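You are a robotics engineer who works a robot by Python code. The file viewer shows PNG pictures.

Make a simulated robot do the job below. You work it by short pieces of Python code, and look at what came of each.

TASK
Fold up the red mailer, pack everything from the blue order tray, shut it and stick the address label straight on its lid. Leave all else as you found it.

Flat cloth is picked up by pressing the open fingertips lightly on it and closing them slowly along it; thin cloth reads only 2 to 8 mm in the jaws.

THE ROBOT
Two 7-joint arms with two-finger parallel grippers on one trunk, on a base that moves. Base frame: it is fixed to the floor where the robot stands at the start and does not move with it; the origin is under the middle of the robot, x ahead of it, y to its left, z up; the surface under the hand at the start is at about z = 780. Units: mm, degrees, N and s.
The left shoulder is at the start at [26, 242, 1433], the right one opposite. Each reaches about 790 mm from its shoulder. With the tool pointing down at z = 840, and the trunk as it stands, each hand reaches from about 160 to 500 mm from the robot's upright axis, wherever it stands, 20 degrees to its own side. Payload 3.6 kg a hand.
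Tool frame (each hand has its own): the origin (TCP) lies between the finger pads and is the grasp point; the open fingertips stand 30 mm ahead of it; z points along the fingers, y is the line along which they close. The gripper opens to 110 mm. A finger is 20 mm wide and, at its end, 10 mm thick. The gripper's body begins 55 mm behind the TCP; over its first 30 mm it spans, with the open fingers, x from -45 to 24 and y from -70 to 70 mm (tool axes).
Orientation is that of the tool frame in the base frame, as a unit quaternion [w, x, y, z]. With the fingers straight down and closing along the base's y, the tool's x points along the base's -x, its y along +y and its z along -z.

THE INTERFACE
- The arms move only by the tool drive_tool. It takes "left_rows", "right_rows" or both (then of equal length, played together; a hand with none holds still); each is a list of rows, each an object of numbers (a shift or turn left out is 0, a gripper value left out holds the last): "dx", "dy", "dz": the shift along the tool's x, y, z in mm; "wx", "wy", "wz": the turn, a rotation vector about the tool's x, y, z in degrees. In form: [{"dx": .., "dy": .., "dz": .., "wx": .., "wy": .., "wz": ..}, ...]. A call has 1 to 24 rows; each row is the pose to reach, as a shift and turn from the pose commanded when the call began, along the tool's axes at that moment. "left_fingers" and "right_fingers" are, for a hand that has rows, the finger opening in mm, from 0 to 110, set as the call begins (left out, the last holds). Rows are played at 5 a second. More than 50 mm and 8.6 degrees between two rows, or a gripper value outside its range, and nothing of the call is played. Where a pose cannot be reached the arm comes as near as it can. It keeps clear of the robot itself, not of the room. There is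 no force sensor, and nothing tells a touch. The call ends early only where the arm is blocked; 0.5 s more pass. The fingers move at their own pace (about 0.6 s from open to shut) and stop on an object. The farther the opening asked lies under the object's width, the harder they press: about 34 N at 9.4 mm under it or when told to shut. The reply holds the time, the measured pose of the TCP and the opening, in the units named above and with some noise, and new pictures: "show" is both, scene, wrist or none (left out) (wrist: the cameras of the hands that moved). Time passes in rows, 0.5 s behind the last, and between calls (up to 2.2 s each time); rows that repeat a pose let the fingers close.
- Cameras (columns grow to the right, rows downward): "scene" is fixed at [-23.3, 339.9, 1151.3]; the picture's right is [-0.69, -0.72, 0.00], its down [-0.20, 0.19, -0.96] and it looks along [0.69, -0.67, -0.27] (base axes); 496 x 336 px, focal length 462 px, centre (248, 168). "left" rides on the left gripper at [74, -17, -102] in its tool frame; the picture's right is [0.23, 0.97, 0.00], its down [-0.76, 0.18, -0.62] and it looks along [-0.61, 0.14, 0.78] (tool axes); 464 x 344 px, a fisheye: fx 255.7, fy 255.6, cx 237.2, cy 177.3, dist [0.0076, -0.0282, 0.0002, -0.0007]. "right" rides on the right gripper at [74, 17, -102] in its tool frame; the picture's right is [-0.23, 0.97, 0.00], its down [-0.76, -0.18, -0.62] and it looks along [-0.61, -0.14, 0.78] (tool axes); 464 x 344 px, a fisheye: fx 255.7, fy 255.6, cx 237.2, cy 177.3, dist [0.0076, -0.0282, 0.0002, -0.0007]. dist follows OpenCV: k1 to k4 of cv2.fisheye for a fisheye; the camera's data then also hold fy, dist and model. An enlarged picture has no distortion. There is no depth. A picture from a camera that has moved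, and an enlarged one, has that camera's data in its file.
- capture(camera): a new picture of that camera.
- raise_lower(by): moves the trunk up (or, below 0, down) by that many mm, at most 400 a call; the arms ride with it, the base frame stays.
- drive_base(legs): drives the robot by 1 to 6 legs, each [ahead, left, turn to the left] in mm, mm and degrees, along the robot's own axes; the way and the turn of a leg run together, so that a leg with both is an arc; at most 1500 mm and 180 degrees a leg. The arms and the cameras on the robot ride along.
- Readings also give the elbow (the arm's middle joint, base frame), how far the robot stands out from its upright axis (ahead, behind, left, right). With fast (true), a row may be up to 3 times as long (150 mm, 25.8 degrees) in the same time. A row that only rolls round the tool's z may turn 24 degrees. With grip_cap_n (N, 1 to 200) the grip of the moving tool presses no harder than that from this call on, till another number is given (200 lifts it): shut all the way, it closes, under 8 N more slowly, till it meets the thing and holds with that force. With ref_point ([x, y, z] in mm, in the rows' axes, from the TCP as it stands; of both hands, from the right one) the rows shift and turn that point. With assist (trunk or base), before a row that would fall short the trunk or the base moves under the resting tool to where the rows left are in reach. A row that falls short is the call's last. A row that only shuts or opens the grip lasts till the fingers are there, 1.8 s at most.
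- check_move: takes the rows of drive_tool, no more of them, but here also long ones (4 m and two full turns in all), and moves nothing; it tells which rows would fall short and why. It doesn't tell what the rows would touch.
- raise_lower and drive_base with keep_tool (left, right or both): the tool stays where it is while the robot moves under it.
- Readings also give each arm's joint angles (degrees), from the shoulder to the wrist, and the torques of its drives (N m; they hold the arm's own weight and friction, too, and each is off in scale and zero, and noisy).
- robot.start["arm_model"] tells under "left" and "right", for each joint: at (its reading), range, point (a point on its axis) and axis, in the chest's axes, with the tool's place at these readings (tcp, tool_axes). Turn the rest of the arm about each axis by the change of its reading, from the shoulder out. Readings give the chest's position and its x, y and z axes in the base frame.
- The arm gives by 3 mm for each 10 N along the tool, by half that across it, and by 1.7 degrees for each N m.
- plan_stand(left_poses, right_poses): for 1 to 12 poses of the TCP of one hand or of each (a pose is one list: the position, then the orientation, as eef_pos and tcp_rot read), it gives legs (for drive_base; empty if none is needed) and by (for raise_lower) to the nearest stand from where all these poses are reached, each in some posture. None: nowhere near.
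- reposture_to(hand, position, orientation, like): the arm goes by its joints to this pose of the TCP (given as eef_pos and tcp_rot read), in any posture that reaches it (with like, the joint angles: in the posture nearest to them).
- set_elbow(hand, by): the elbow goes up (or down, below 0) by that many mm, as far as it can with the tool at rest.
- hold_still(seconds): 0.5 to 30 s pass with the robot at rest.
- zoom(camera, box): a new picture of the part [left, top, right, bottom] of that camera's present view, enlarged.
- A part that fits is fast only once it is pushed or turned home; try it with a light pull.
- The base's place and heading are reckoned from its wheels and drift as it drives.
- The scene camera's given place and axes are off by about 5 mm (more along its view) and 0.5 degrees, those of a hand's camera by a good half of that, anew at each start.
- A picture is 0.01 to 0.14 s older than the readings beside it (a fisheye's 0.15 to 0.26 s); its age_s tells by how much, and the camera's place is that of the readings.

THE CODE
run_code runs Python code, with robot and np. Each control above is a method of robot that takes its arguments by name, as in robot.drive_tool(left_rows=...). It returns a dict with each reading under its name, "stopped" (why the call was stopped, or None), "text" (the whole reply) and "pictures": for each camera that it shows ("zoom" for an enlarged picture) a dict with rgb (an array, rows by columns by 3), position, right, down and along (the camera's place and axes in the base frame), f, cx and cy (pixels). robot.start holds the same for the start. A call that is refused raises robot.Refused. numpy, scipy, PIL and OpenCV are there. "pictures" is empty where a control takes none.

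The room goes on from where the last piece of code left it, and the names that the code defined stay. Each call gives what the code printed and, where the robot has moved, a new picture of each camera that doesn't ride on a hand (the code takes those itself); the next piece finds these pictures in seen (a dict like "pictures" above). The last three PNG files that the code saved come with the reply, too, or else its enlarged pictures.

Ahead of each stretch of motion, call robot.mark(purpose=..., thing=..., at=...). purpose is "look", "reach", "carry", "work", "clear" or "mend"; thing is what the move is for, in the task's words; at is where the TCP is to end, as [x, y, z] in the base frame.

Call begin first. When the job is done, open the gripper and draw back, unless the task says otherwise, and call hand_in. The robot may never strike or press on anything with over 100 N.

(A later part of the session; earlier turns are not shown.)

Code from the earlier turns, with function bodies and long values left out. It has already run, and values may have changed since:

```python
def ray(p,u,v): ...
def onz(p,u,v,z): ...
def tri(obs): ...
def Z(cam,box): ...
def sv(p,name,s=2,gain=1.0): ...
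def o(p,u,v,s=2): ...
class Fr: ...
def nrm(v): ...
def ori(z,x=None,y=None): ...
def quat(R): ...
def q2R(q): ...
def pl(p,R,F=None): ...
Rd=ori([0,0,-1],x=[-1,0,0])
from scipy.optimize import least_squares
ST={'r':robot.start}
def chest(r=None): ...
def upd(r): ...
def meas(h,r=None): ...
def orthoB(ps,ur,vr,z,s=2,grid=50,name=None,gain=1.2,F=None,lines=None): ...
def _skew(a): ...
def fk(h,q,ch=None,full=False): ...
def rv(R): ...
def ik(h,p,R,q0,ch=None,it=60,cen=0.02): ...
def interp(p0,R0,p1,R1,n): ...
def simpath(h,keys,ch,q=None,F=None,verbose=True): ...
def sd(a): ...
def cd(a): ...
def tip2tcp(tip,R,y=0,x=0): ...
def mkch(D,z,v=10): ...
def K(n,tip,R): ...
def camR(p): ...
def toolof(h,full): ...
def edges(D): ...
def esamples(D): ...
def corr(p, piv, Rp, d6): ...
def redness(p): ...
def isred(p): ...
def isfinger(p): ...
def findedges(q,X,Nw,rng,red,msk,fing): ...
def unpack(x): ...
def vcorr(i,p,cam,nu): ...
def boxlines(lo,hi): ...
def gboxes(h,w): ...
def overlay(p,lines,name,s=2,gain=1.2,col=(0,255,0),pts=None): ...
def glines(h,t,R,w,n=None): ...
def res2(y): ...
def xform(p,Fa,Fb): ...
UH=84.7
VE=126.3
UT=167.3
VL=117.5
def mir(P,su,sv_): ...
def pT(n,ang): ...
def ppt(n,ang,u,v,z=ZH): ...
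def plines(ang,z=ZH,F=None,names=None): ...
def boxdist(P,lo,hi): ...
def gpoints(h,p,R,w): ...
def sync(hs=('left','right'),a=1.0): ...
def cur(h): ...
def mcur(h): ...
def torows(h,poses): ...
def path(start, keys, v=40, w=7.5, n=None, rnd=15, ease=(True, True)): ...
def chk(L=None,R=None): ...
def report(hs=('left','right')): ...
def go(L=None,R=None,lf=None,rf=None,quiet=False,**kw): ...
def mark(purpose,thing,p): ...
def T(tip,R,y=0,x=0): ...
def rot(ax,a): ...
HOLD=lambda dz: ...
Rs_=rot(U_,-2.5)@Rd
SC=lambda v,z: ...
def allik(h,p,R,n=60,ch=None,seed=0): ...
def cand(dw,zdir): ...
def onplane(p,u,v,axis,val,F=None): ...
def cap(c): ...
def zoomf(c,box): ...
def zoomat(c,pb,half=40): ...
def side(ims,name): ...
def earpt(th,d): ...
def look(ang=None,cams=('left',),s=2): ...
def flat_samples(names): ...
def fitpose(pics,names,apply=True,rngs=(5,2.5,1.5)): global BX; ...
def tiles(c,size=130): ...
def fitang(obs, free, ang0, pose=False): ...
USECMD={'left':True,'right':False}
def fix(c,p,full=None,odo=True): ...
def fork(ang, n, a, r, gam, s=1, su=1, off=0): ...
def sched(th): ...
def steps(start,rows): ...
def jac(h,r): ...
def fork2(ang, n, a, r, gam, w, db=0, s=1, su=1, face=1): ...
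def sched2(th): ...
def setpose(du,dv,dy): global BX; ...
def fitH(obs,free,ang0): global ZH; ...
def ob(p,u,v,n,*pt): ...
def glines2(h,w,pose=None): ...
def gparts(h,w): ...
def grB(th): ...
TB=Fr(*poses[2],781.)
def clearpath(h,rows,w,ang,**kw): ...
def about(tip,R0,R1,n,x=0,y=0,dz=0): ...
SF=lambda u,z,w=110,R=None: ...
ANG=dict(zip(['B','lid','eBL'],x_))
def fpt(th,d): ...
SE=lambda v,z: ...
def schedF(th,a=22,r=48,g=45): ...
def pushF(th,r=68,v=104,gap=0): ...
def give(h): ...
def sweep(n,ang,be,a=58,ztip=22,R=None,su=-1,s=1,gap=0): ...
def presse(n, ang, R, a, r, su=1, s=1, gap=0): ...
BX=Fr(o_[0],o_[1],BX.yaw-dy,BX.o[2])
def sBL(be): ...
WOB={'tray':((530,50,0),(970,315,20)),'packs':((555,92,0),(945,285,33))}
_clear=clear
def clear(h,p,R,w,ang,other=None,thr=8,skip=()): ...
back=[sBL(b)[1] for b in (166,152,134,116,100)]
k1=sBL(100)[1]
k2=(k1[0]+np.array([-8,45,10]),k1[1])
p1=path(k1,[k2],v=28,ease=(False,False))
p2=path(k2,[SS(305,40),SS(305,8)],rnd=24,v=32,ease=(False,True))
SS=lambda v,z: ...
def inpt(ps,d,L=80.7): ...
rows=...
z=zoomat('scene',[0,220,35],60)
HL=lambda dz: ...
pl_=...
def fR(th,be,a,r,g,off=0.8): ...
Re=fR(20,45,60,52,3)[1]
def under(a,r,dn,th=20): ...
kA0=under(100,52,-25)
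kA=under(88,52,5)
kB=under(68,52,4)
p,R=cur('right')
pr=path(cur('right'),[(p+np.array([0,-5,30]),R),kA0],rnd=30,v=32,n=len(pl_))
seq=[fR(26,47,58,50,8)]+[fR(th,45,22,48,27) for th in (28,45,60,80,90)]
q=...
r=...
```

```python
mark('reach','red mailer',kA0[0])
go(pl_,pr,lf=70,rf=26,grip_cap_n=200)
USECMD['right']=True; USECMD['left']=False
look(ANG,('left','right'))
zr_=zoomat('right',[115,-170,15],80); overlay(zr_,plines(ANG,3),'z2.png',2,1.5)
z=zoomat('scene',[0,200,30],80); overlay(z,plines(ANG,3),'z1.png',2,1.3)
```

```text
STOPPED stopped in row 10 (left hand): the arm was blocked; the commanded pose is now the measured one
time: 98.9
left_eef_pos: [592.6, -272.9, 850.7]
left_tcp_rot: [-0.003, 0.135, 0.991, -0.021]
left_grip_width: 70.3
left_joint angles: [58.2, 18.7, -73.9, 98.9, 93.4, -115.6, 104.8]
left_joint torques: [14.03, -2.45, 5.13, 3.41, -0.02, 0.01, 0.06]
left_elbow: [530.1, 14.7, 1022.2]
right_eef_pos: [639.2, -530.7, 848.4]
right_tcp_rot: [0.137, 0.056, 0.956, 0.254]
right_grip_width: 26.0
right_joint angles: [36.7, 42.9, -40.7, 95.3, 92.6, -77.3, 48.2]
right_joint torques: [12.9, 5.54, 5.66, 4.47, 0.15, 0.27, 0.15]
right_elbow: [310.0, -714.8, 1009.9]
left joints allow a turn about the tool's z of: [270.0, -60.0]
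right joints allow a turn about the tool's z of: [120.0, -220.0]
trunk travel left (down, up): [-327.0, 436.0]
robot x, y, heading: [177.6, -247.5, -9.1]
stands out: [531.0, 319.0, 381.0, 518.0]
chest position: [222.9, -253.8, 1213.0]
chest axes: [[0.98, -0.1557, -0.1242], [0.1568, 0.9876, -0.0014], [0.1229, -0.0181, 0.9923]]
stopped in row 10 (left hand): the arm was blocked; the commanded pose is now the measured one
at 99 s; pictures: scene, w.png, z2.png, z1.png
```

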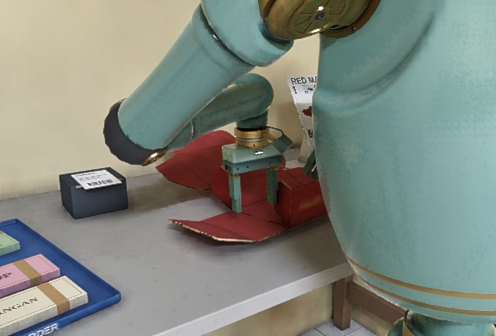

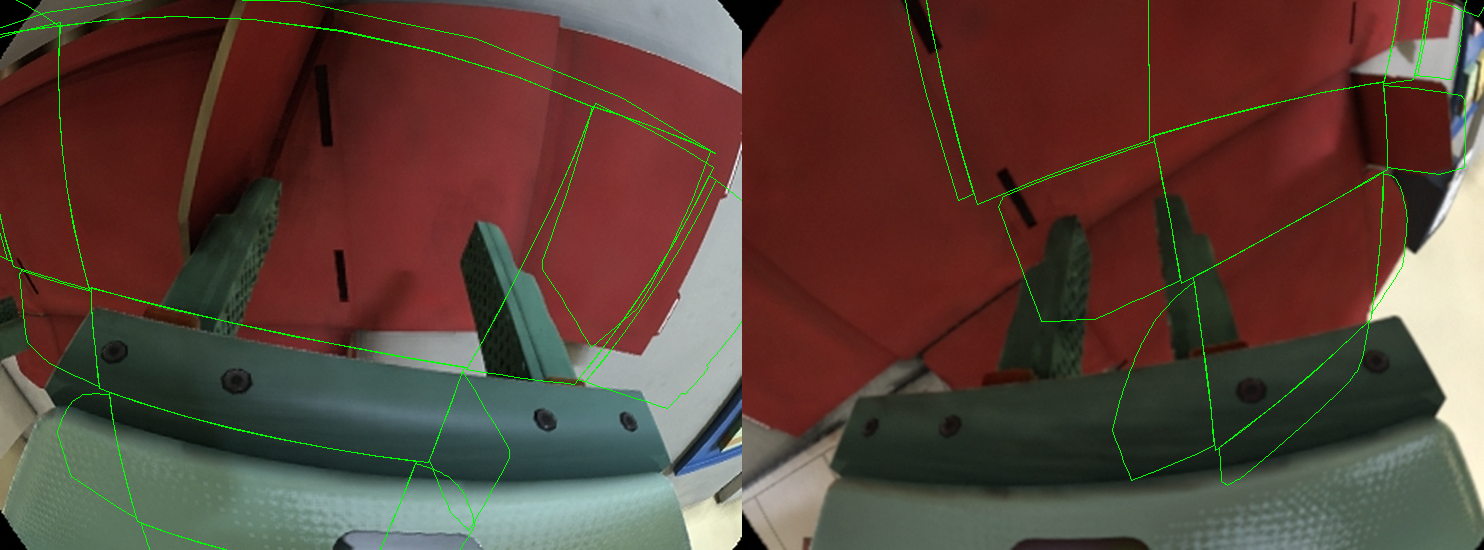

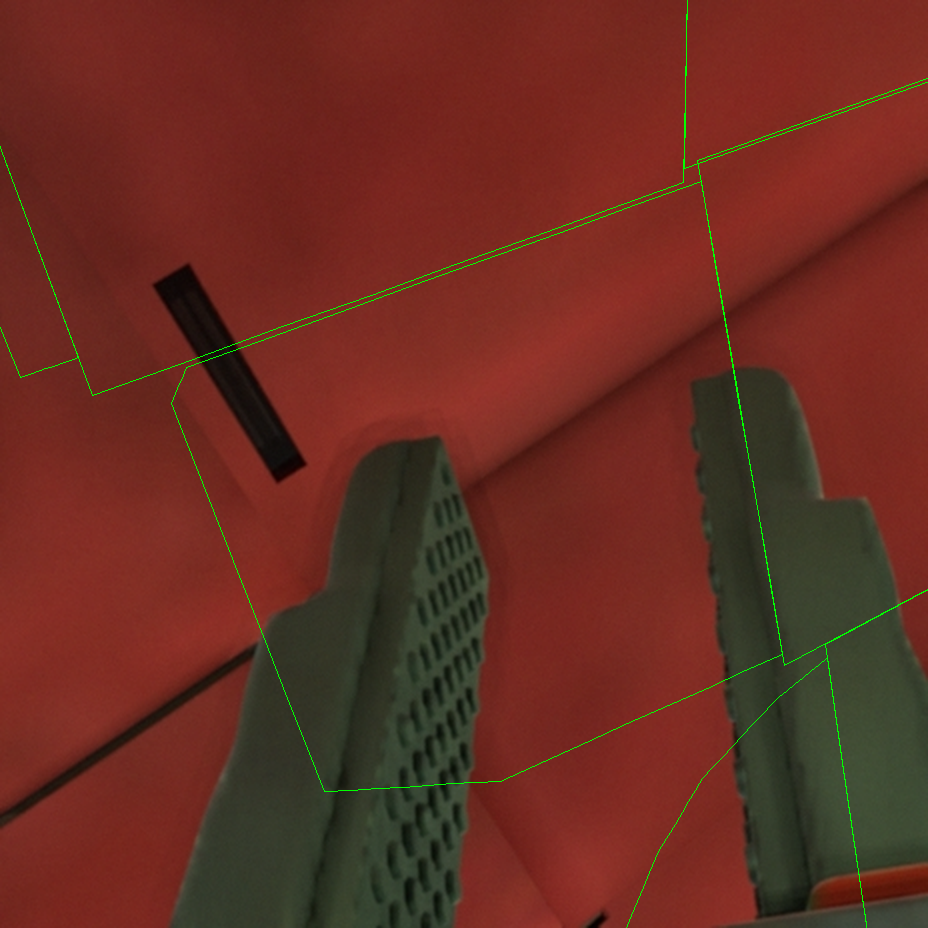

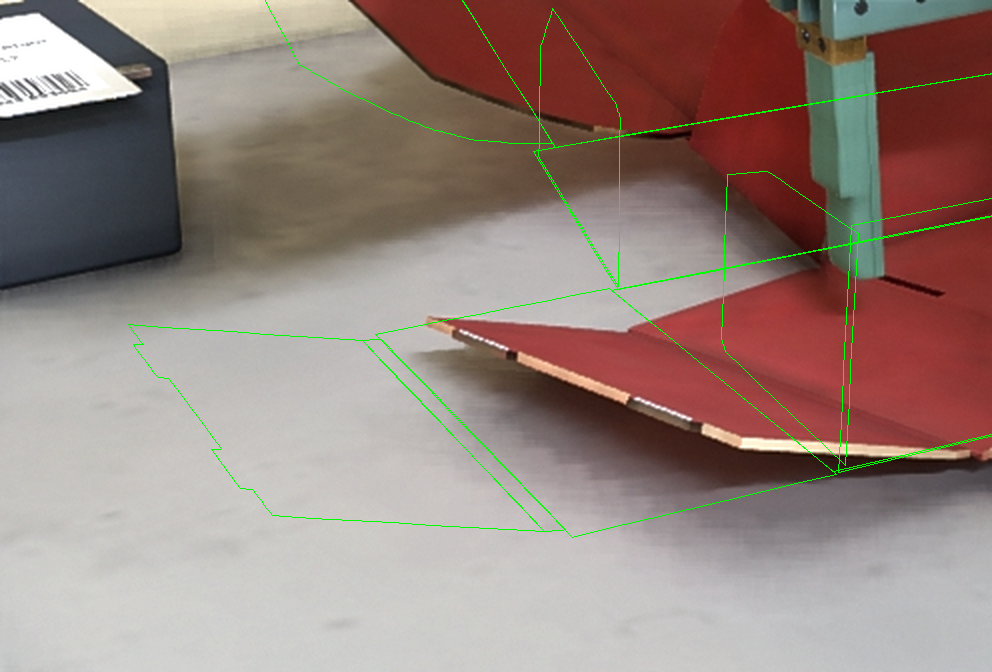

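```python
report()
USECMD.update(left=False,right=False)
z=zoomat('scene',[0,60,40],95); overlay(z,[],'z1.png',2,1.3)
zw=cap('left'); overlay(zw,[],'z2.png',2,1.5)
zr_=cap('right'); overlay(zr_,[],'z3.png',2,1.6)
```

```text
left tcp [-25.2  49.9  69.7] err [0. 0. 0.] rot [0. 0. 0.] w 70.3 q [58, 19, -74, 99, 93, -116, 105] elb [-161.  311.  241.] tau [14.03, -2.45, 5.13, 3.41, -0.02, 0.01, 0.06]
right tcp [  87.5 -186.6   67.4] err [0. 0. 0.] rot [0. 0. 0.] w 26.0 q [37, 43, -41, 95, 93, -77, 48] elb [-182. -451.  229.] tau [12.9, 5.54, 5.66, 4.47, 0.15, 0.27, 0.15]
at 99 s; pictures: z1.png, z2.png, z3.png
```

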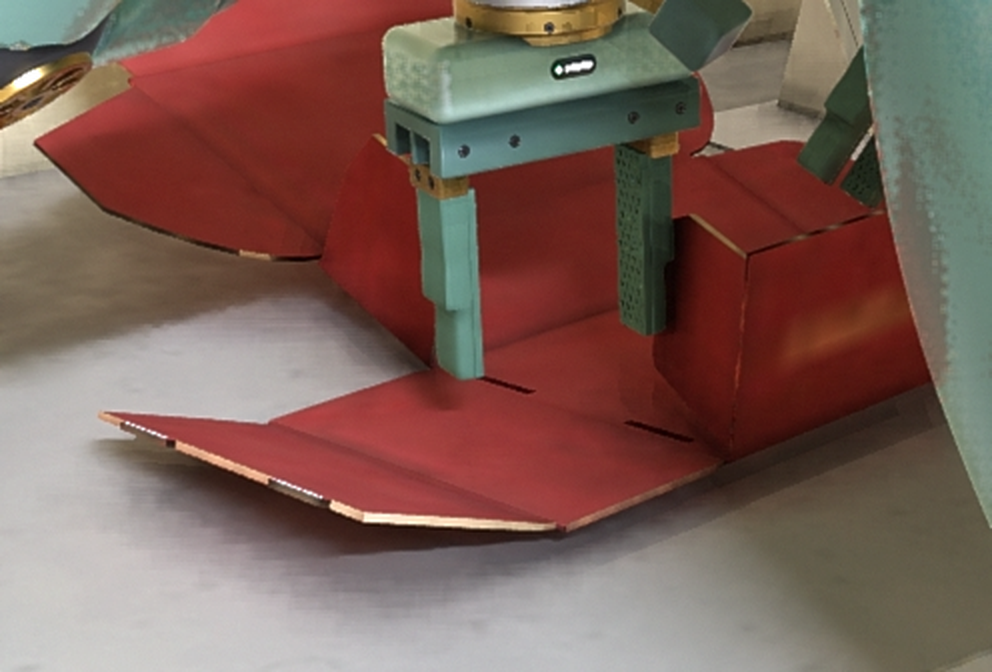

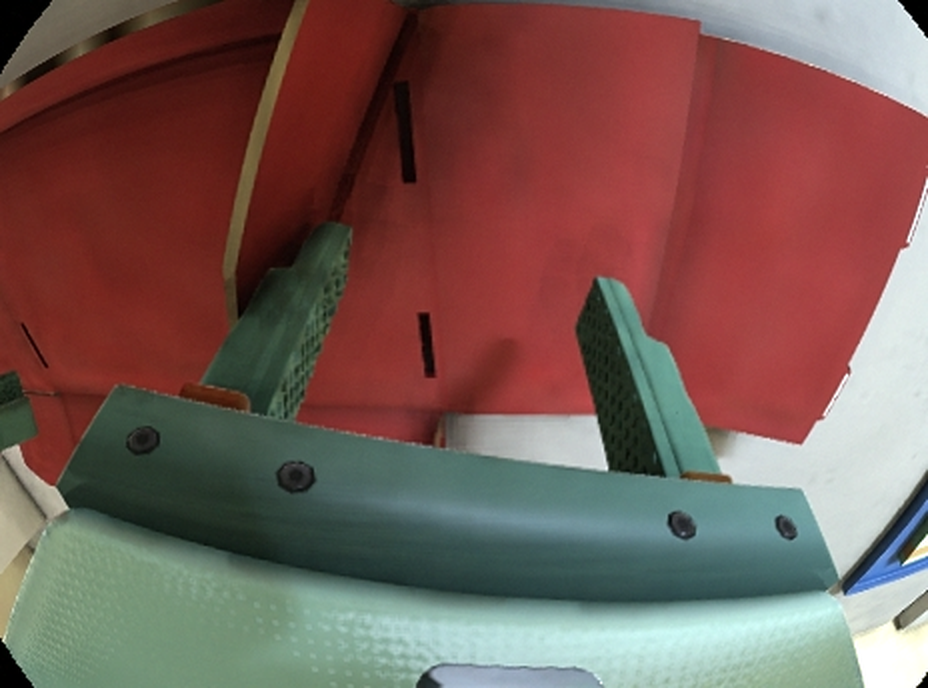

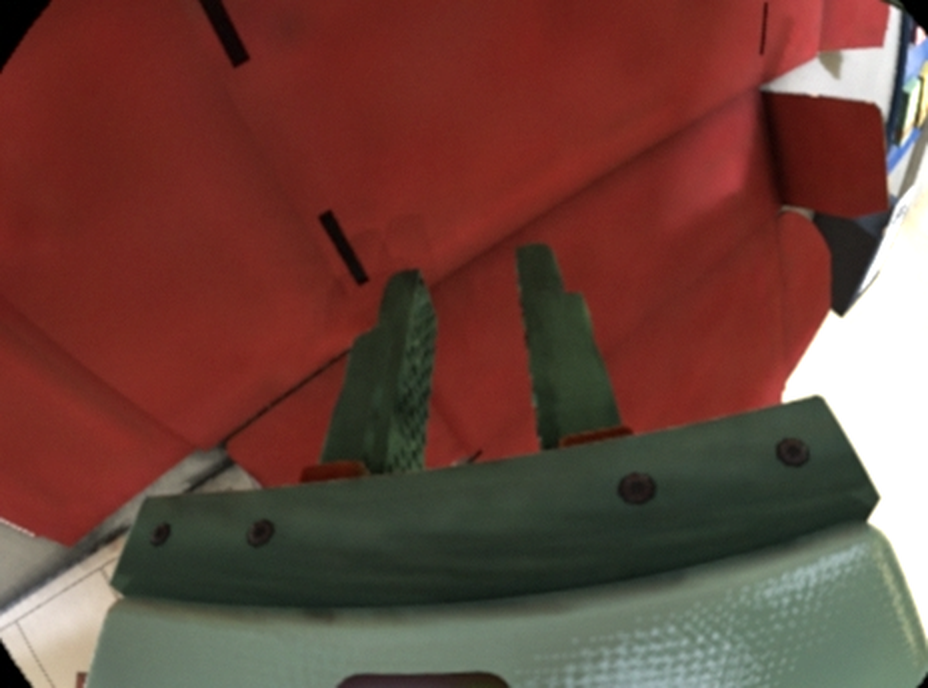

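```python
obs=[ob(zw,402,83,'floor',-61.8,121.9,3),ob(zw,409,183,'floor',-27.5,121.9,3),ob(zw,424,313,'floor',27.5,121.9,3),ob(zw,430,377,'floor',61.8,121.9,3),ob(zw,699,20,'oL',-86.7,213.2,3),ob(zw,803,443,'iL',78.4,299.6,3),ob(zw,229,272,'eFL',-161.4,180,1.5),
 ob(zr_,240,64,'floor',-27.5,-121.9,3),ob(zr_,325,213,'floor',27.5,-121.9,3),ob(zr_,362,283,'floor',61.8,-121.9,3),ob(zr_,75,547,'iR',78.4,-299.6,3),
 ob(z,567,526,'oL',-86.7,213.2,3),ob(z,364,515,'iL',-78.4,299.6,3),ob(z,101,412,'iL',78.4,299.6,3),ob(z,748,254,'F',-UT,VE,0),ob(z,36,141,'wL',301,191.5,3),ob(z,104,209,'wL',241,191.5,3),ob(z,322,257,'lid',170,VL,3),ob(z,373,137,'eBL',149.2,205.4,0),ob(zr_,881,103,'eBL',91.5,205.4,3)]
def fitang2(obs,free,ang0,tie={},pose0=(0,0,0)):
    def mk(x):
        a=dict(ang0); a.update(zip(free,x))
        for k,v in tie.items(): a[k]=a[v]
        return a,Fr(*(BX.w([x[-3],x[-2],0])[:2]),BX.yaw+x[-1],BX.o[2])
    def rs(x):
        a,F=mk(x); out=[]
        for p,u,v,n,pt in obs:
            X=F.w(ppt(n,a,*pt)); d=ray(p,u,v); e=X-p['position']; out+=list(e-d*(e@d))
        return np.array(out)
    s=least_squares(rs,[ang0.get(k,0) for k in free]+list(pose0),loss='soft_l1',f_scale=1.5); print(dict(zip(free+['du','dv','dyaw'],s.x.round(1).tolist())),'res',np.linalg.norm(s.fun.reshape(-1,3),axis=1).round(1))
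    return mk(s.x)
a_,F_=fitang2(obs,['F','eFL','B','eBL','iL','oL'],ANG,{'sL':'iL'},(0,-70,10))
BXold=BX; BX=F_; ANG=a_; print(BX.o,BX.yaw,TB.l(BX.o)); report()
print(clear('left',*cur('left'),70,ANG)); print(clear('right',*cur('right'),26,ANG))
for n in ('iR','eBR','wR','oR'): print(n,TB.l(np.array(plines(ANG,names=[n])[0])).round().tolist())
overlay(zr_,plines(ANG,3),'z3.png',2,1.6)
zc=zoomf('scene',[280,70,400,180]); overlay(zc,plines(ANG,3),'z1.png',2,1.2)
```

```text
{'F': 89.4, 'eFL': 123.6, 'B': 19.6, 'eBL': 88.8, 'iL': 3.1, 'oL': 7.1, 'du': 19.7, 'dv': -90.2, 'dyaw': 14.1} res [ 1.1  1.7  1.1  1.2  1.   2.9  6.6  0.7  1.   1.1  1.1  0.6  7.9  1.5 10.2  2.2  0.9  3.2  1.1  7.2]
[ 599.1 -419.9  781. ] -1.130104122715192 [ 14.6 -97.3   0. ]
left tcp [ -9.4 146.8  69.7] err [0. 0. 0.] rot [0. 0. 0.] w 70.3 q [58, 19, -74, 99, 93, -116, 105] elb [-78. 433. 241.] tau [14.03, -2.45, 5.13, 3.41, -0.02, 0.01, 0.06]
right tcp [  42.3 -110.    67.4] err [0. 0. 0.] rot [0. 0. 0.] w 26.0 q [37, 43, -41, 95, 93, -77, 48] elb [-283. -301.  229.] tau [12.9, 5.54, 5.66, 4.47, 0.15, 0.27, 0.15]
{('f-', 'eFL'): 7.2}
{}
iR [[126.0, -303.0, 1.0], [134.0, -383.0, 1.0], [116.0, -386.0, 1.0], [116.0, -389.0, 1.0], [87.0, -393.0, 1.0], [85.0, -390.0, 1.0], [28.0, -398.0, 1.0], [27.0, -402.0, 1.0], [-1.0, -406.0, 1.0], [-3.0, -402.0, 1.0], [-21.0, -405.0, 1.0], [-35.0, -326.0, 1.0], [126.0, -303.0, 1.0]]
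eBR [[119.0, -210.0, 2.0], [130.0, -285.0, 2.0], [133.0, -288.0, 4.0], [187.0, -280.0, 23.0], [195.0, -253.0, 27.0], [191.0, -200.0, 28.0], [119.0, -210.0, 2.0]]
wR [[195.0, -190.0, 30.0], [199.0, -202.0, 31.0], [208.0, -217.0, 33.0], [219.0, -228.0, 37.0], [235.0, -238.0, 42.0], [252.0, -246.0, 47.0], [271.0, -254.0, 54.0], [327.0, -246.0, 73.0], [340.0, -170.0, 82.0], [195.0, -190.0, 30.0]]
oR [[119.0, -212.0, 1.0], [130.0, -296.0, 1.0], [-41.0, -321.0, 1.0], [-53.0, -237.0, 1.0], [119.0, -212.0, 1.0]]
at 99 s; pictures: z3.png, z1.png
```

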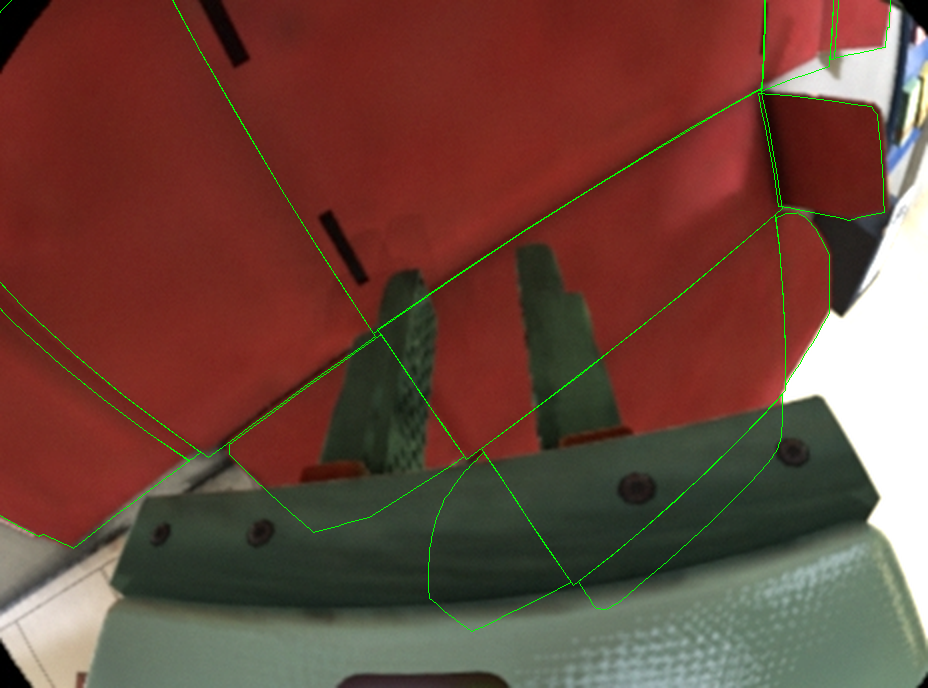

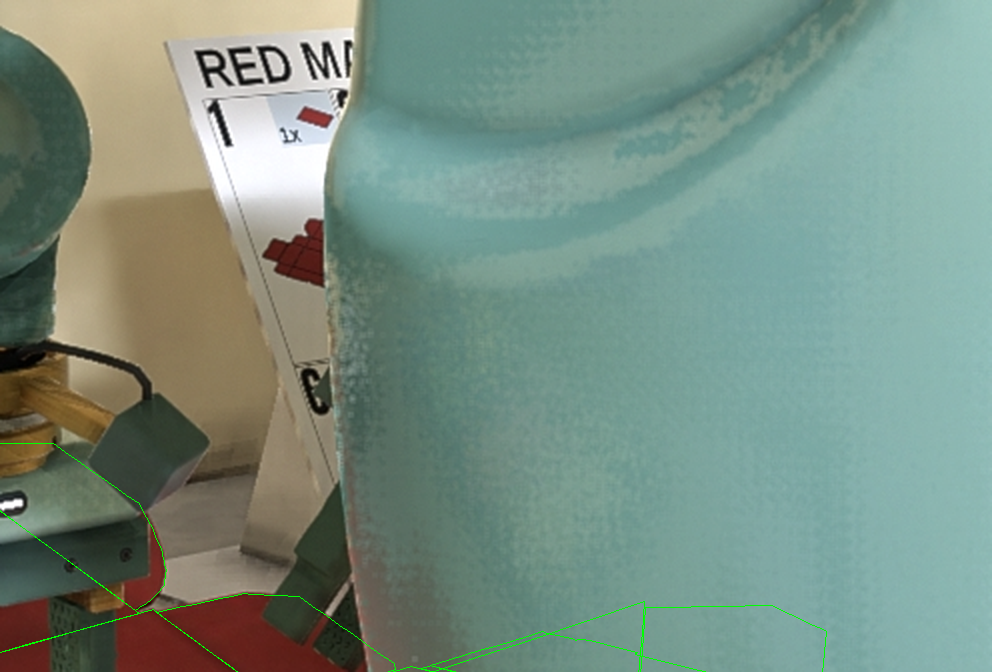

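```python
zl_=zoomf('left',[70,0,250,180]); overlay(zl_,plines(ANG,3),'z1.png',2,1.7)
zs_=zoomat('scene',[-30,170,40],62); overlay(zs_,plines(ANG,3),'z2.png',2,1.5)
```

```text
at 99 s; pictures: z1.png, z2.png
```

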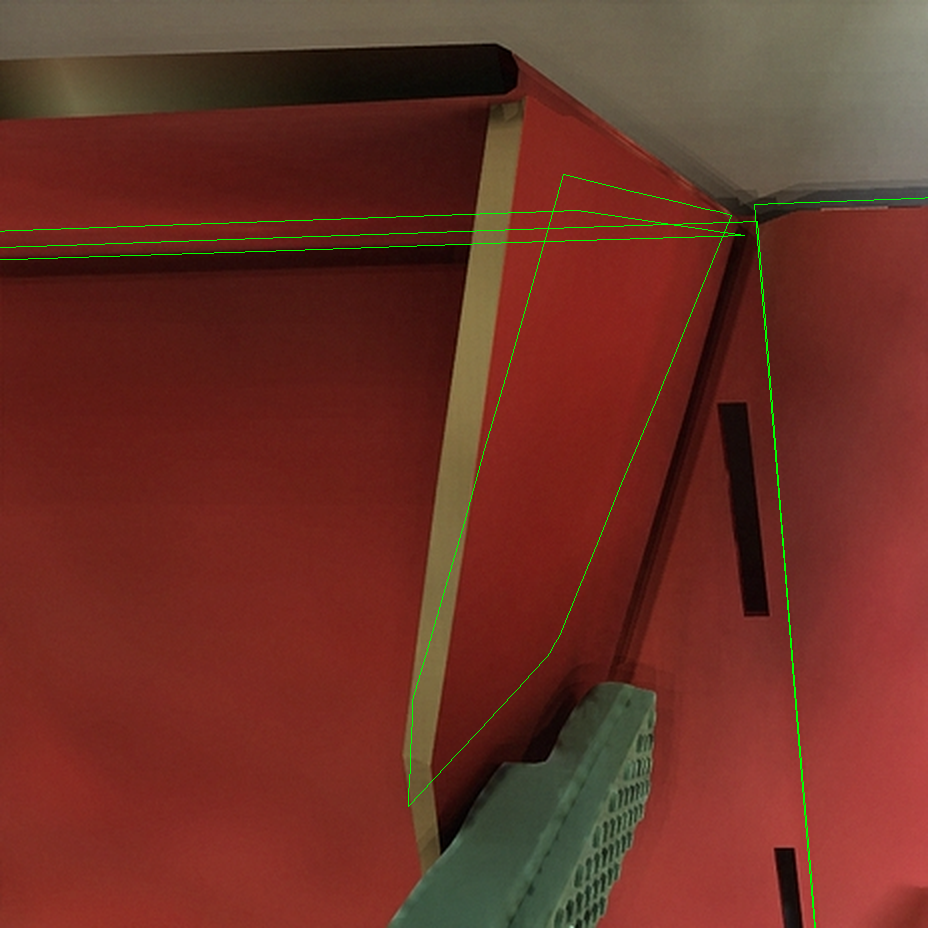

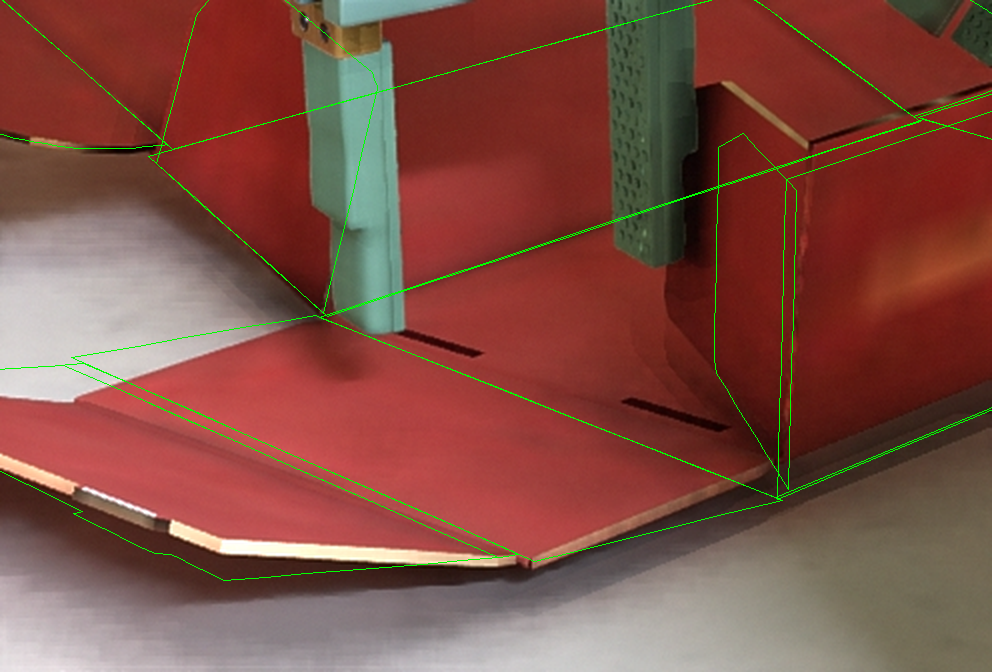

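```python
ANG.update(F=83,eFL=88,oL=0,sL=8,iL=8,eBL=86,B=20)
p,R=cur('left')
ks=[(np.array([-8,184,62.]),R),(np.array([28,184,58.]),R),(np.array([26,120,54.]),Rd),(np.array([22,52,50.]),Rd)]
rows=path(cur('left'),ks,rnd=14,v=22)
clearpath('left',rows,70,ANG,other=('right',*cur('right'),26),thr=6); r=chk(rows[:3]+rows[3:])
mark('mend','red mailer',ks[-1][0])
p1=path(cur('left'),ks[:1],v=16)
go(p1)
USECMD.update(left=True,right=True)
zs_=zoomat('scene',[-10,140,40],85); overlay(zs_,plines(ANG,3),'z1.png',2,1.4); look(ANG,('left','right'))
```

```text
0 [ -9. 154.  68.] {('f-', 'eFL'): 3.8}
1 [ -9. 169.  65.] {('f-', 'eFL'): -8.9}
2 [  2. 184.  61.] {('f-', 'eFL'): 5.3}
every row is in reach
t 100.4 ["left joints allow a turn about the tool's z of: [270.0, -70.0]"]
left tcp [ -5.8 182.8  62.3] err [ 2.2 -1.2  0.3] rot [ 0.3 -0.3  0. ] w 68.6 q [56, 25, -73, 103, 92, -114, 102] elb [-87. 468. 247.] tau [13.62, -0.71, 5.22, 3.5, 0.13, -0.03, 0.06]
right tcp [  43.  -109.7   67.5] err [0.7 0.3 0.1] rot [0.  0.1 0. ] w 26.0 q [37, 43, -41, 95, 93, -77, 48] elb [-281. -301.  230.] tau [12.67, 5.29, 5.62, 4.61, 0.26, 0.36, 0.11]
at 100 s; pictures: scene, z1.png, w.png
```

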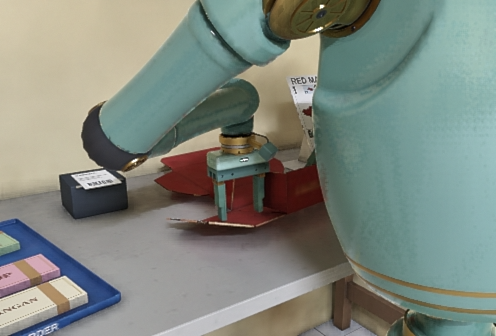

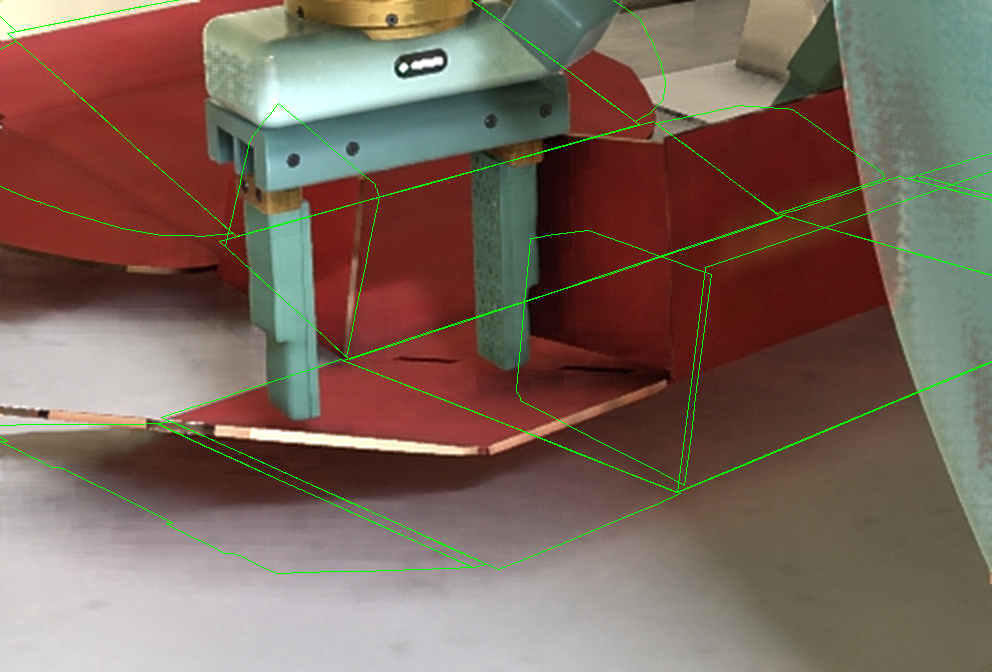

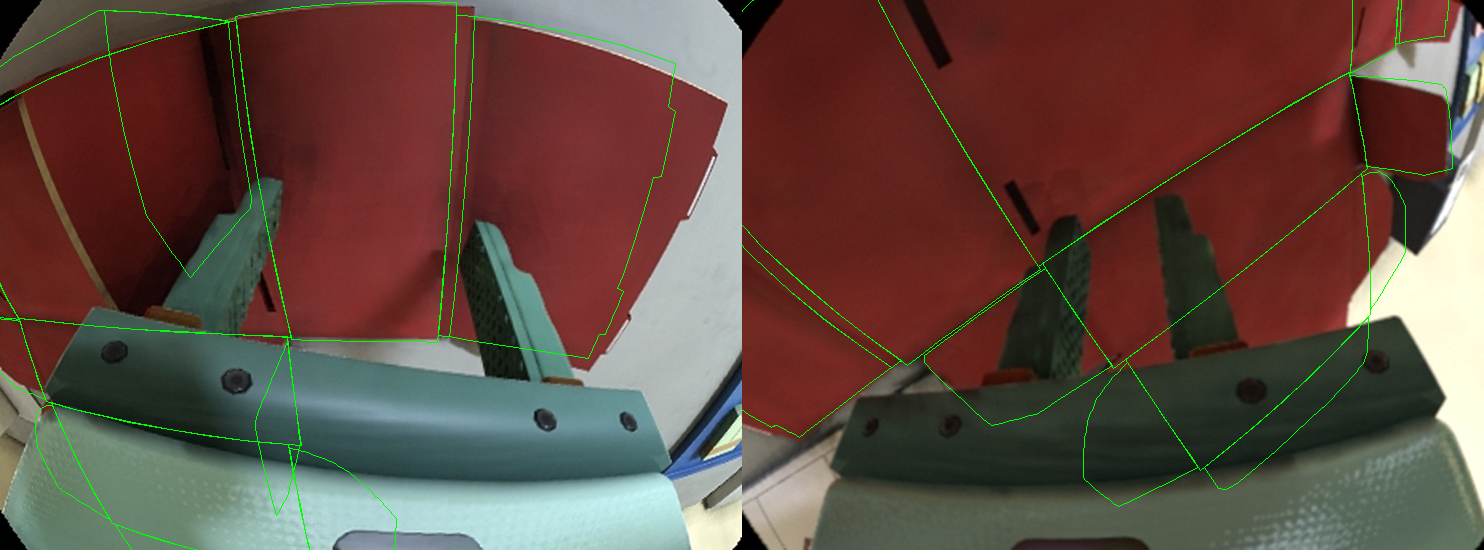

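```python
p,R=cur('left')
ks=[(np.array([50,180,61.]),R),(np.array([49,120,60.]),Rd),(np.array([44,58,57.]),Rd),(np.array([24,50,44.]),Rd)]
HL=lambda dz: T([20,50,2+dz],Rd)
rows=path(cur('left'),ks,rnd=16,v=20,ease=(True,False))+[HL(5),HL(0),HL(-3),HL(-4.5)]
print(len(rows),steps(cur('left'),rows)); r=chk(rows)
if 'every row is in reach' in r['text']:
    mark('mend','red mailer',rows[-1][0])
    go(rows)
    USECMD.update(left=False,right=True)
    zs_=zoomat('scene',[-10,140,40],85); overlay(zs_,plines(ANG,3),'z1.png',2,1.4)
    zw=cap('left'); zr_=cap('right'); overlay(zw,plines(ANG,3),'z2.png',2,1.5); overlay(zr_,plines(ANG,3),'z3.png',2,1.6)
```

```text
15 (np.float64(19.887154875677076), np.float64(4.833724419771138))
every row is in reach
t 103.6 ["left joints allow a turn about the tool's z of: [280.0, -70.0]"]
left tcp [21.7 46.9 31.8] err [ 1.7 -3.1  4.3] rot [ 0.  -0.3 -0.2] w 68.7 q [60, -2, -76, 67, 84, -107, 108] elb [-80. 317. 248.] tau [9.67, -2.55, 1.99, 0.91, -0.36, 0.2, -0.06]
right tcp [  41.5 -109.9   67.3] err [-0.8  0.1 -0.1] rot [0.  0.1 0. ] w 26.0 q [37, 43, -41, 95, 92, -77, 48] elb [-281. -301.  230.] tau [12.3, 4.93, 5.79, 4.48, 0.28, 0.4, 0.06]
at 104 s; pictures: scene, z1.png, z2.png, z3.png
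```

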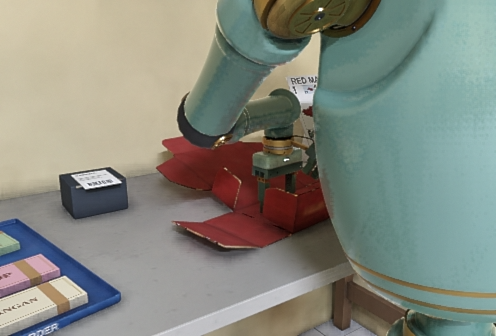

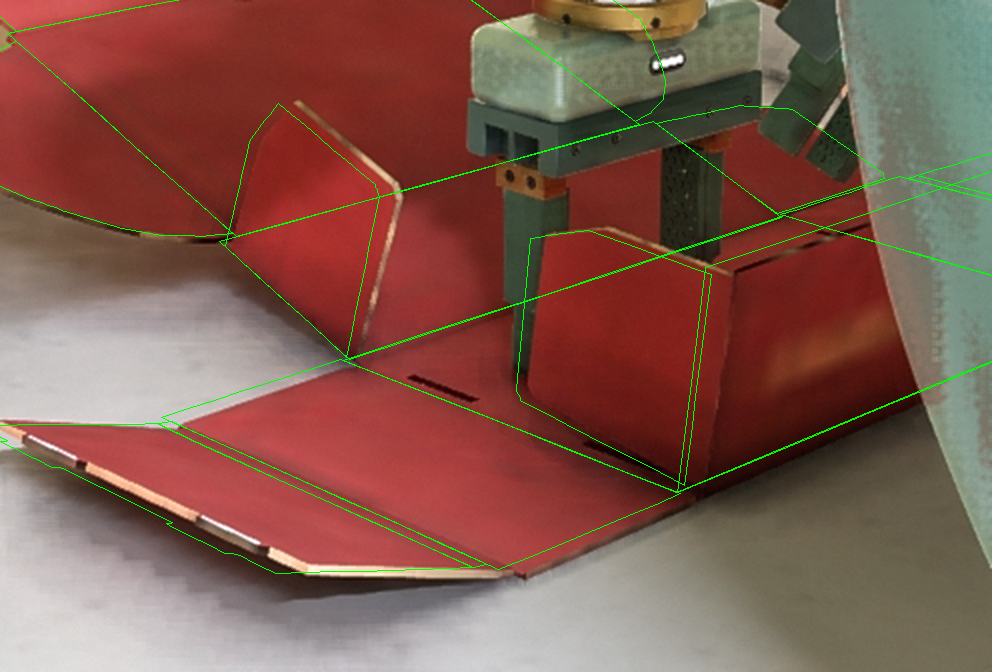

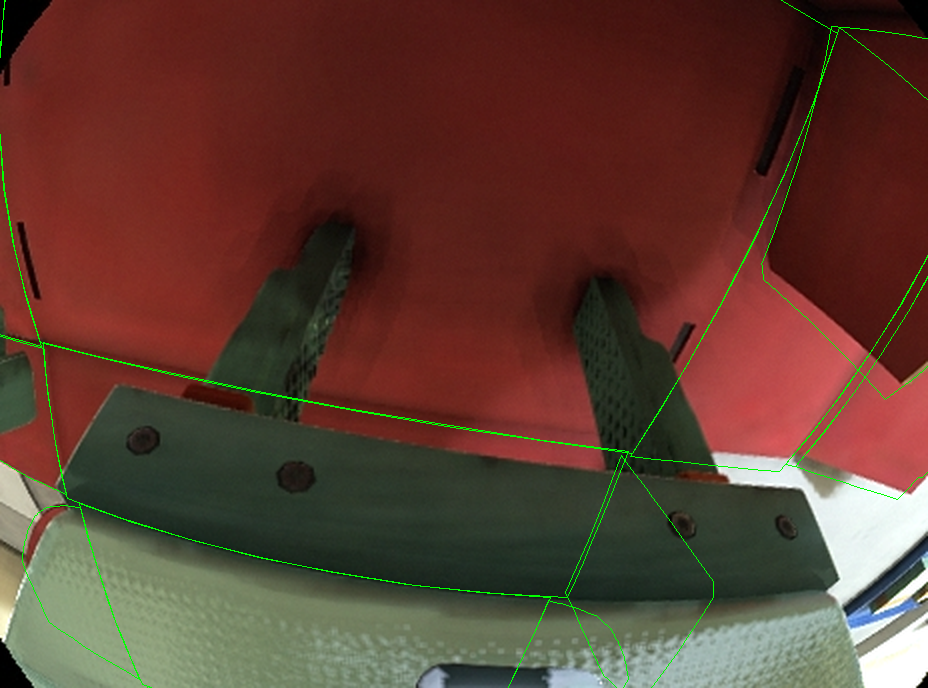

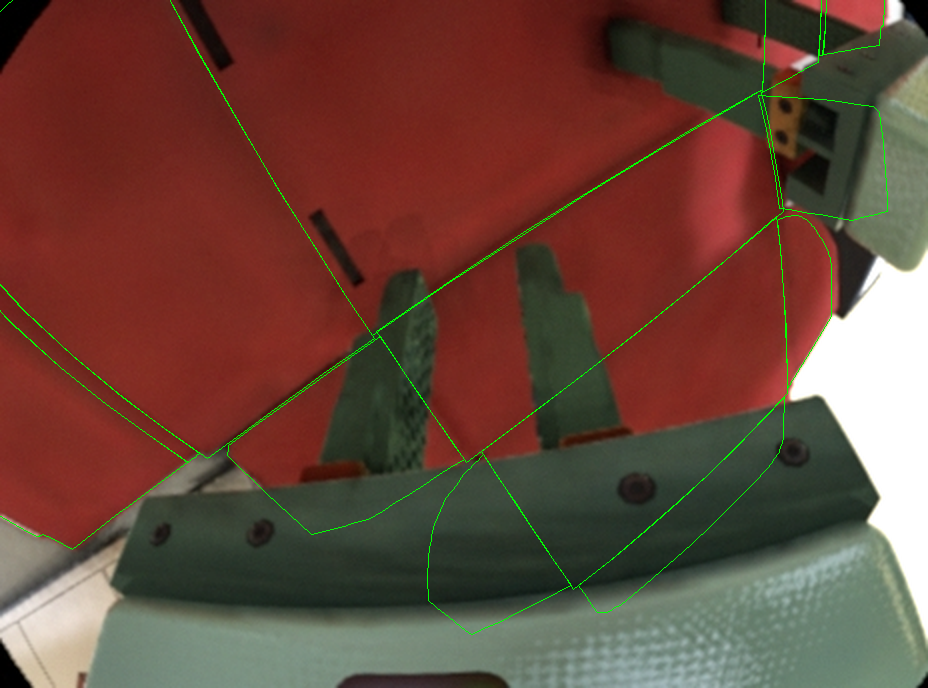

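```python
z=zs_
obs=[ob(zw,799,67,'floor',-61.8,121.9,3),ob(zw,761,174,'floor',-27.5,121.9,3),ob(zw,688,325,'floor',27.5,121.9,3),ob(zw,20,223,'floor',27.5,-121.9,3),ob(zw,38,298,'floor',61.8,-121.9,3),
 ob(zr_,226,67,'floor',-27.5,-121.9,3),ob(zr_,315,213,'floor',27.5,-121.9,3),ob(zr_,358,284,'floor',61.8,-121.9,3),ob(zr_,70,546,'iR',78.4,-299.6,3),
 ob(z,526,572,'oL',-86.7,213.2,3),ob(z,307,566,'iL',-78.4,299.6,3),ob(z,734,273,'F',-UT,VE,0),ob(z,600,230,'eFL',-161.4,180,0),ob(z,144,232,'wL',180,146,3),ob(z,294,103,'eBL',149.2,205.4,0),ob(z,396,188,'eBL',91.5,205.4,0),ob(zw,903,385,'eFL',-149.2,205.4,0)]
ANG,BX=fitang2(obs,['F','eFL','B','eBL','iL'],ANG,{'sL':'iL'})
print(TB.l(BX.o),BX.yaw-TB.yaw)
BT=Fr(*TB.w([-30,5,0])[:2],TB.yaw,781.)
def inframe(ps,Fa,Fb): return (Fb.l(Fa.w(ps[0])),Fb.R.T@Fa.R@ps[1])
hl=cur('left'); hl_end=inframe(hl,BT,BX)
Re=fR(20,45,60,52,3)[1]; kA0=under(104,52,-22)
r_end=inframe(kA0,BT,BX); print(hl_end[0],r_end[0],cur('right')[0])
pl_=path(hl,[hl_end],v=20,n=8); pr=path(cur('right'),[((cur('right')[0]+r_end[0])/2+np.array([0,0,14]),cur('right')[1]),r_end],n=len(pl_))
B_now=BX
for i,(a,b) in enumerate(zip(pl_,pr)):
    Rm=B_now.R@a[1]@hl[1].T; o_=B_now.w(a[0])-Rm@hl[0]; BX=Fr(o_[0],o_[1],np.degrees(np.arctan2(Rm[1,0],Rm[0,0])),781.)
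    bb=inframe(b,B_now,BX); print(i,bb[0].round(),clear('right',*bb,26,ANG,other=('left',*hl,70),thr=8))
BX=B_now; chk(pl_,pr)
```

```text
{'F': 82.7, 'eFL': 88.6, 'B': 21.8, 'eBL': 89.4, 'iL': 9.5, 'du': -3.7, 'dv': -1.3, 'dyaw': 0.9} res [ 0.5  0.4  0.2  1.3  1.4  0.7  0.4  0.8  2.7  1.6  0.5  0.4  1.4 10.   0.9  0.7  1.2]
[ 11.1 -99.1   0. ] 8.99568383866781
[  7.9 155.7  27.5] [  54.  -148.4   67.7] [  44.3 -109.5   67.4]
0 [  48. -120.   71.] {}
1 [  56. -141.   77.] {}
2 [  67. -166.   79.] {}
3 [  78. -185.   76.] {}
4 [  90. -204.   74.] {}
5 [ 103. -223.   71.] {}
6 [ 113. -236.   69.] {}
7 [ 118. -242.   68.] {}
every row is in reach
at 104 s; pictures: scene
```

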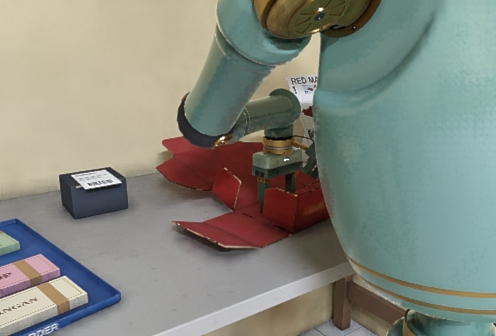

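```python
mark('mend','red mailer',hl_end[0])
ok=go(pl_,pr)
BX=BT; report()
z=zoomat('scene',[-10,140,40],85); overlay(z,plines(ANG,3),'z1.png',2,1.4)
zw=cap('left'); zr_=cap('right'); overlay(zw,plines(ANG,3),'z2.png',2,1.5); overlay(zr_,plines(ANG,3),'z3.png',2,1.6)
```

```text
t 106.5 ["left joints allow a turn about the tool's z of: [270.0, -70.0]", "right joints allow a turn about the tool's z of: [160.0, -200.0]"]
left tcp [ 10.6 151.6  30.9] err [ 2.7 -4.1  3.4] rot [-0.2 -0.6 -0.1] w 68.6 q [56, 17, -75, 92, 87, -111, 104] elb [-76. 428. 232.] tau [9.56, 1.22, 2.2, 1.26, -0.09, -0.76, 0.01]
right tcp [  53.8 -147.7   67.8] err [-0.2  0.7  0.1] rot [ 0.1  0.3 -0.1] w 26.0 q [34, 42, -32, 81, 113, -77, 19] elb [-291. -293.  226.] tau [13.38, 6.81, 5.46, 4.8, 0.53, 0.38, 0.13]
left tcp [27.8 47.3 30.9] err [ 3.3 -3.6  3.4] rot [-0.1 -0.6 -0.1] w 68.6 q [56, 17, -75, 92, 87, -111, 104] elb [-101.  307.  232.] tau [9.56, 1.22, 2.2, 1.26, -0.09, -0.76, 0.01]
right tcp [ 117.3 -241.6   67.8] err [-0.3  0.7  0.1] rot [ 0.1  0.3 -0.1] w 26.0 q [34, 42, -32, 81, 113, -77, 19] elb [-201. -439.  226.] tau [13.38, 6.81, 5.46, 4.8, 0.53, 0.38, 0.13]
at 107 s; pictures: scene, z1.png, z2.png, z3.png
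```

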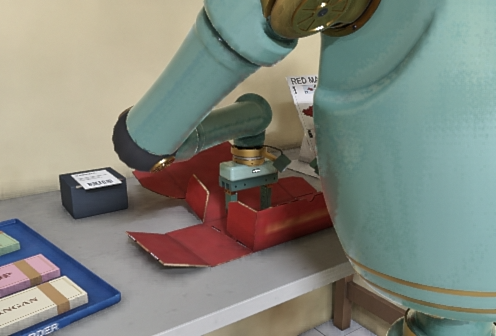

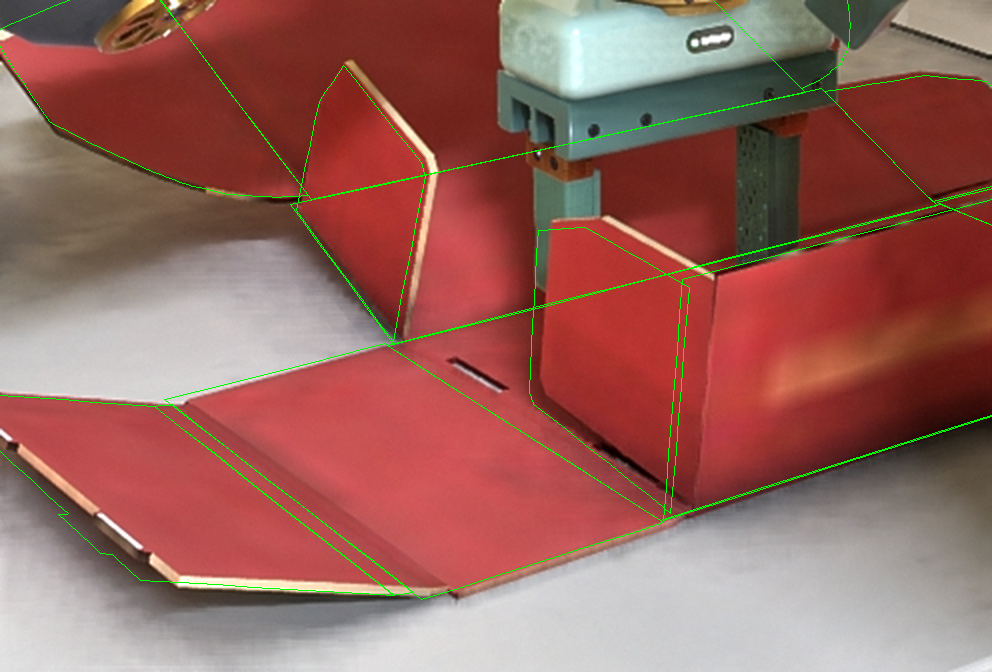

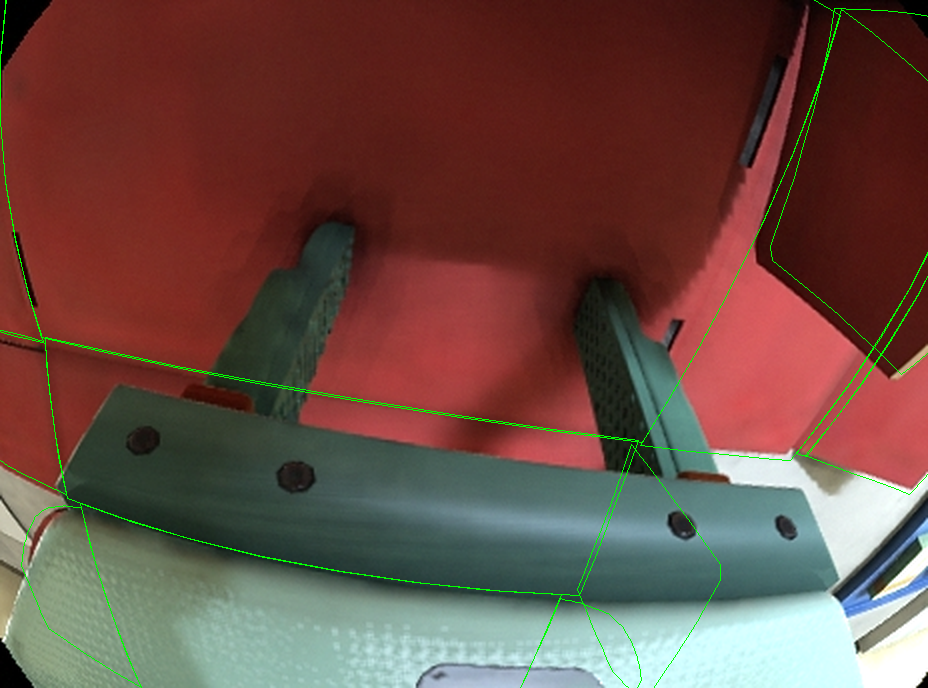

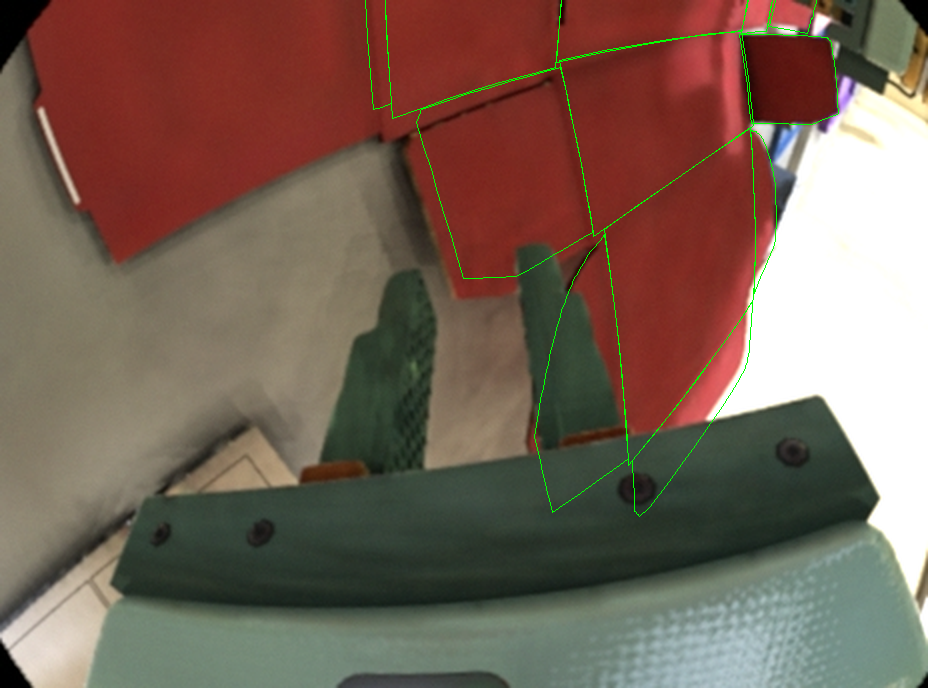

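```python
import inspect
obs=[ob(zw,780,57,'floor',-61.8,121.9,2),ob(zw,745,166,'floor',-27.5,121.9,2),ob(zw,677,320,'floor',27.5,121.9,2),ob(zw,16,232,'floor',27.5,-121.9,2),ob(zw,35,305,'floor',61.8,-121.9,2),
ob(zr_,118,264,'iR',78.4,-299.6,2),ob(zr_,385,141,'oR',86.7,-213.2,2),ob(zr_,457,298,'eBR',149.2,-205.4,2),
ob(z,458,592,'oL',-86.7,213.2,2),ob(z,180,576,'iL',-78.4,299.6,2),ob(z,717,275,'F',-UT,VE,0)]
a_,F_=fitang2(obs,['B','F','iL'],ANG,tie={'sL':'iL'})
print(TB.l(F_.o),F_.yaw)
```

```text
{'B': 22.1, 'F': 82.7, 'iL': 10.1, 'du': 3.0, 'dv': -6.8, 'dyaw': 1.5} res [0.1 0.7 0.5 0.3 0.3 0.6 2.1 0.6 1.7 0.  0.8]
[-27.   -1.8   0. ] -7.699604984765604
at 107 s; pictures: none, as the robot has not moved
```

```python
BX=F_; ANG=a_
report()
ims=[overlay(cap(c),plines(ANG),None,1.6,1.25) for c in ('left','right')]
side(ims,'w.png')
overlay(zoomf('scene',[60,90,400,320]),plines(ANG),'s.png',2,1.25)
```

```text
left tcp [26.2 53.4 30.9] err [ 3.2 -3.7  3.4] rot [-0.1 -0.6 -0.1] w 68.6 q [56, 17, -75, 92, 87, -111, 104] elb [-95. 316. 232.] tau [9.56, 1.22, 2.2, 1.26, -0.09, -0.76, 0.01]
right tcp [ 108.1 -237.8   67.8] err [-0.3  0.7  0.1] rot [ 0.1  0.3 -0.1] w 26.0 q [34, 42, -32, 81, 113, -77, 19] elb [-215. -427.  226.] tau [13.38, 6.81, 5.46, 4.8, 0.53, 0.38, 0.13]
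at 107 s; pictures: w.png, s.png
```

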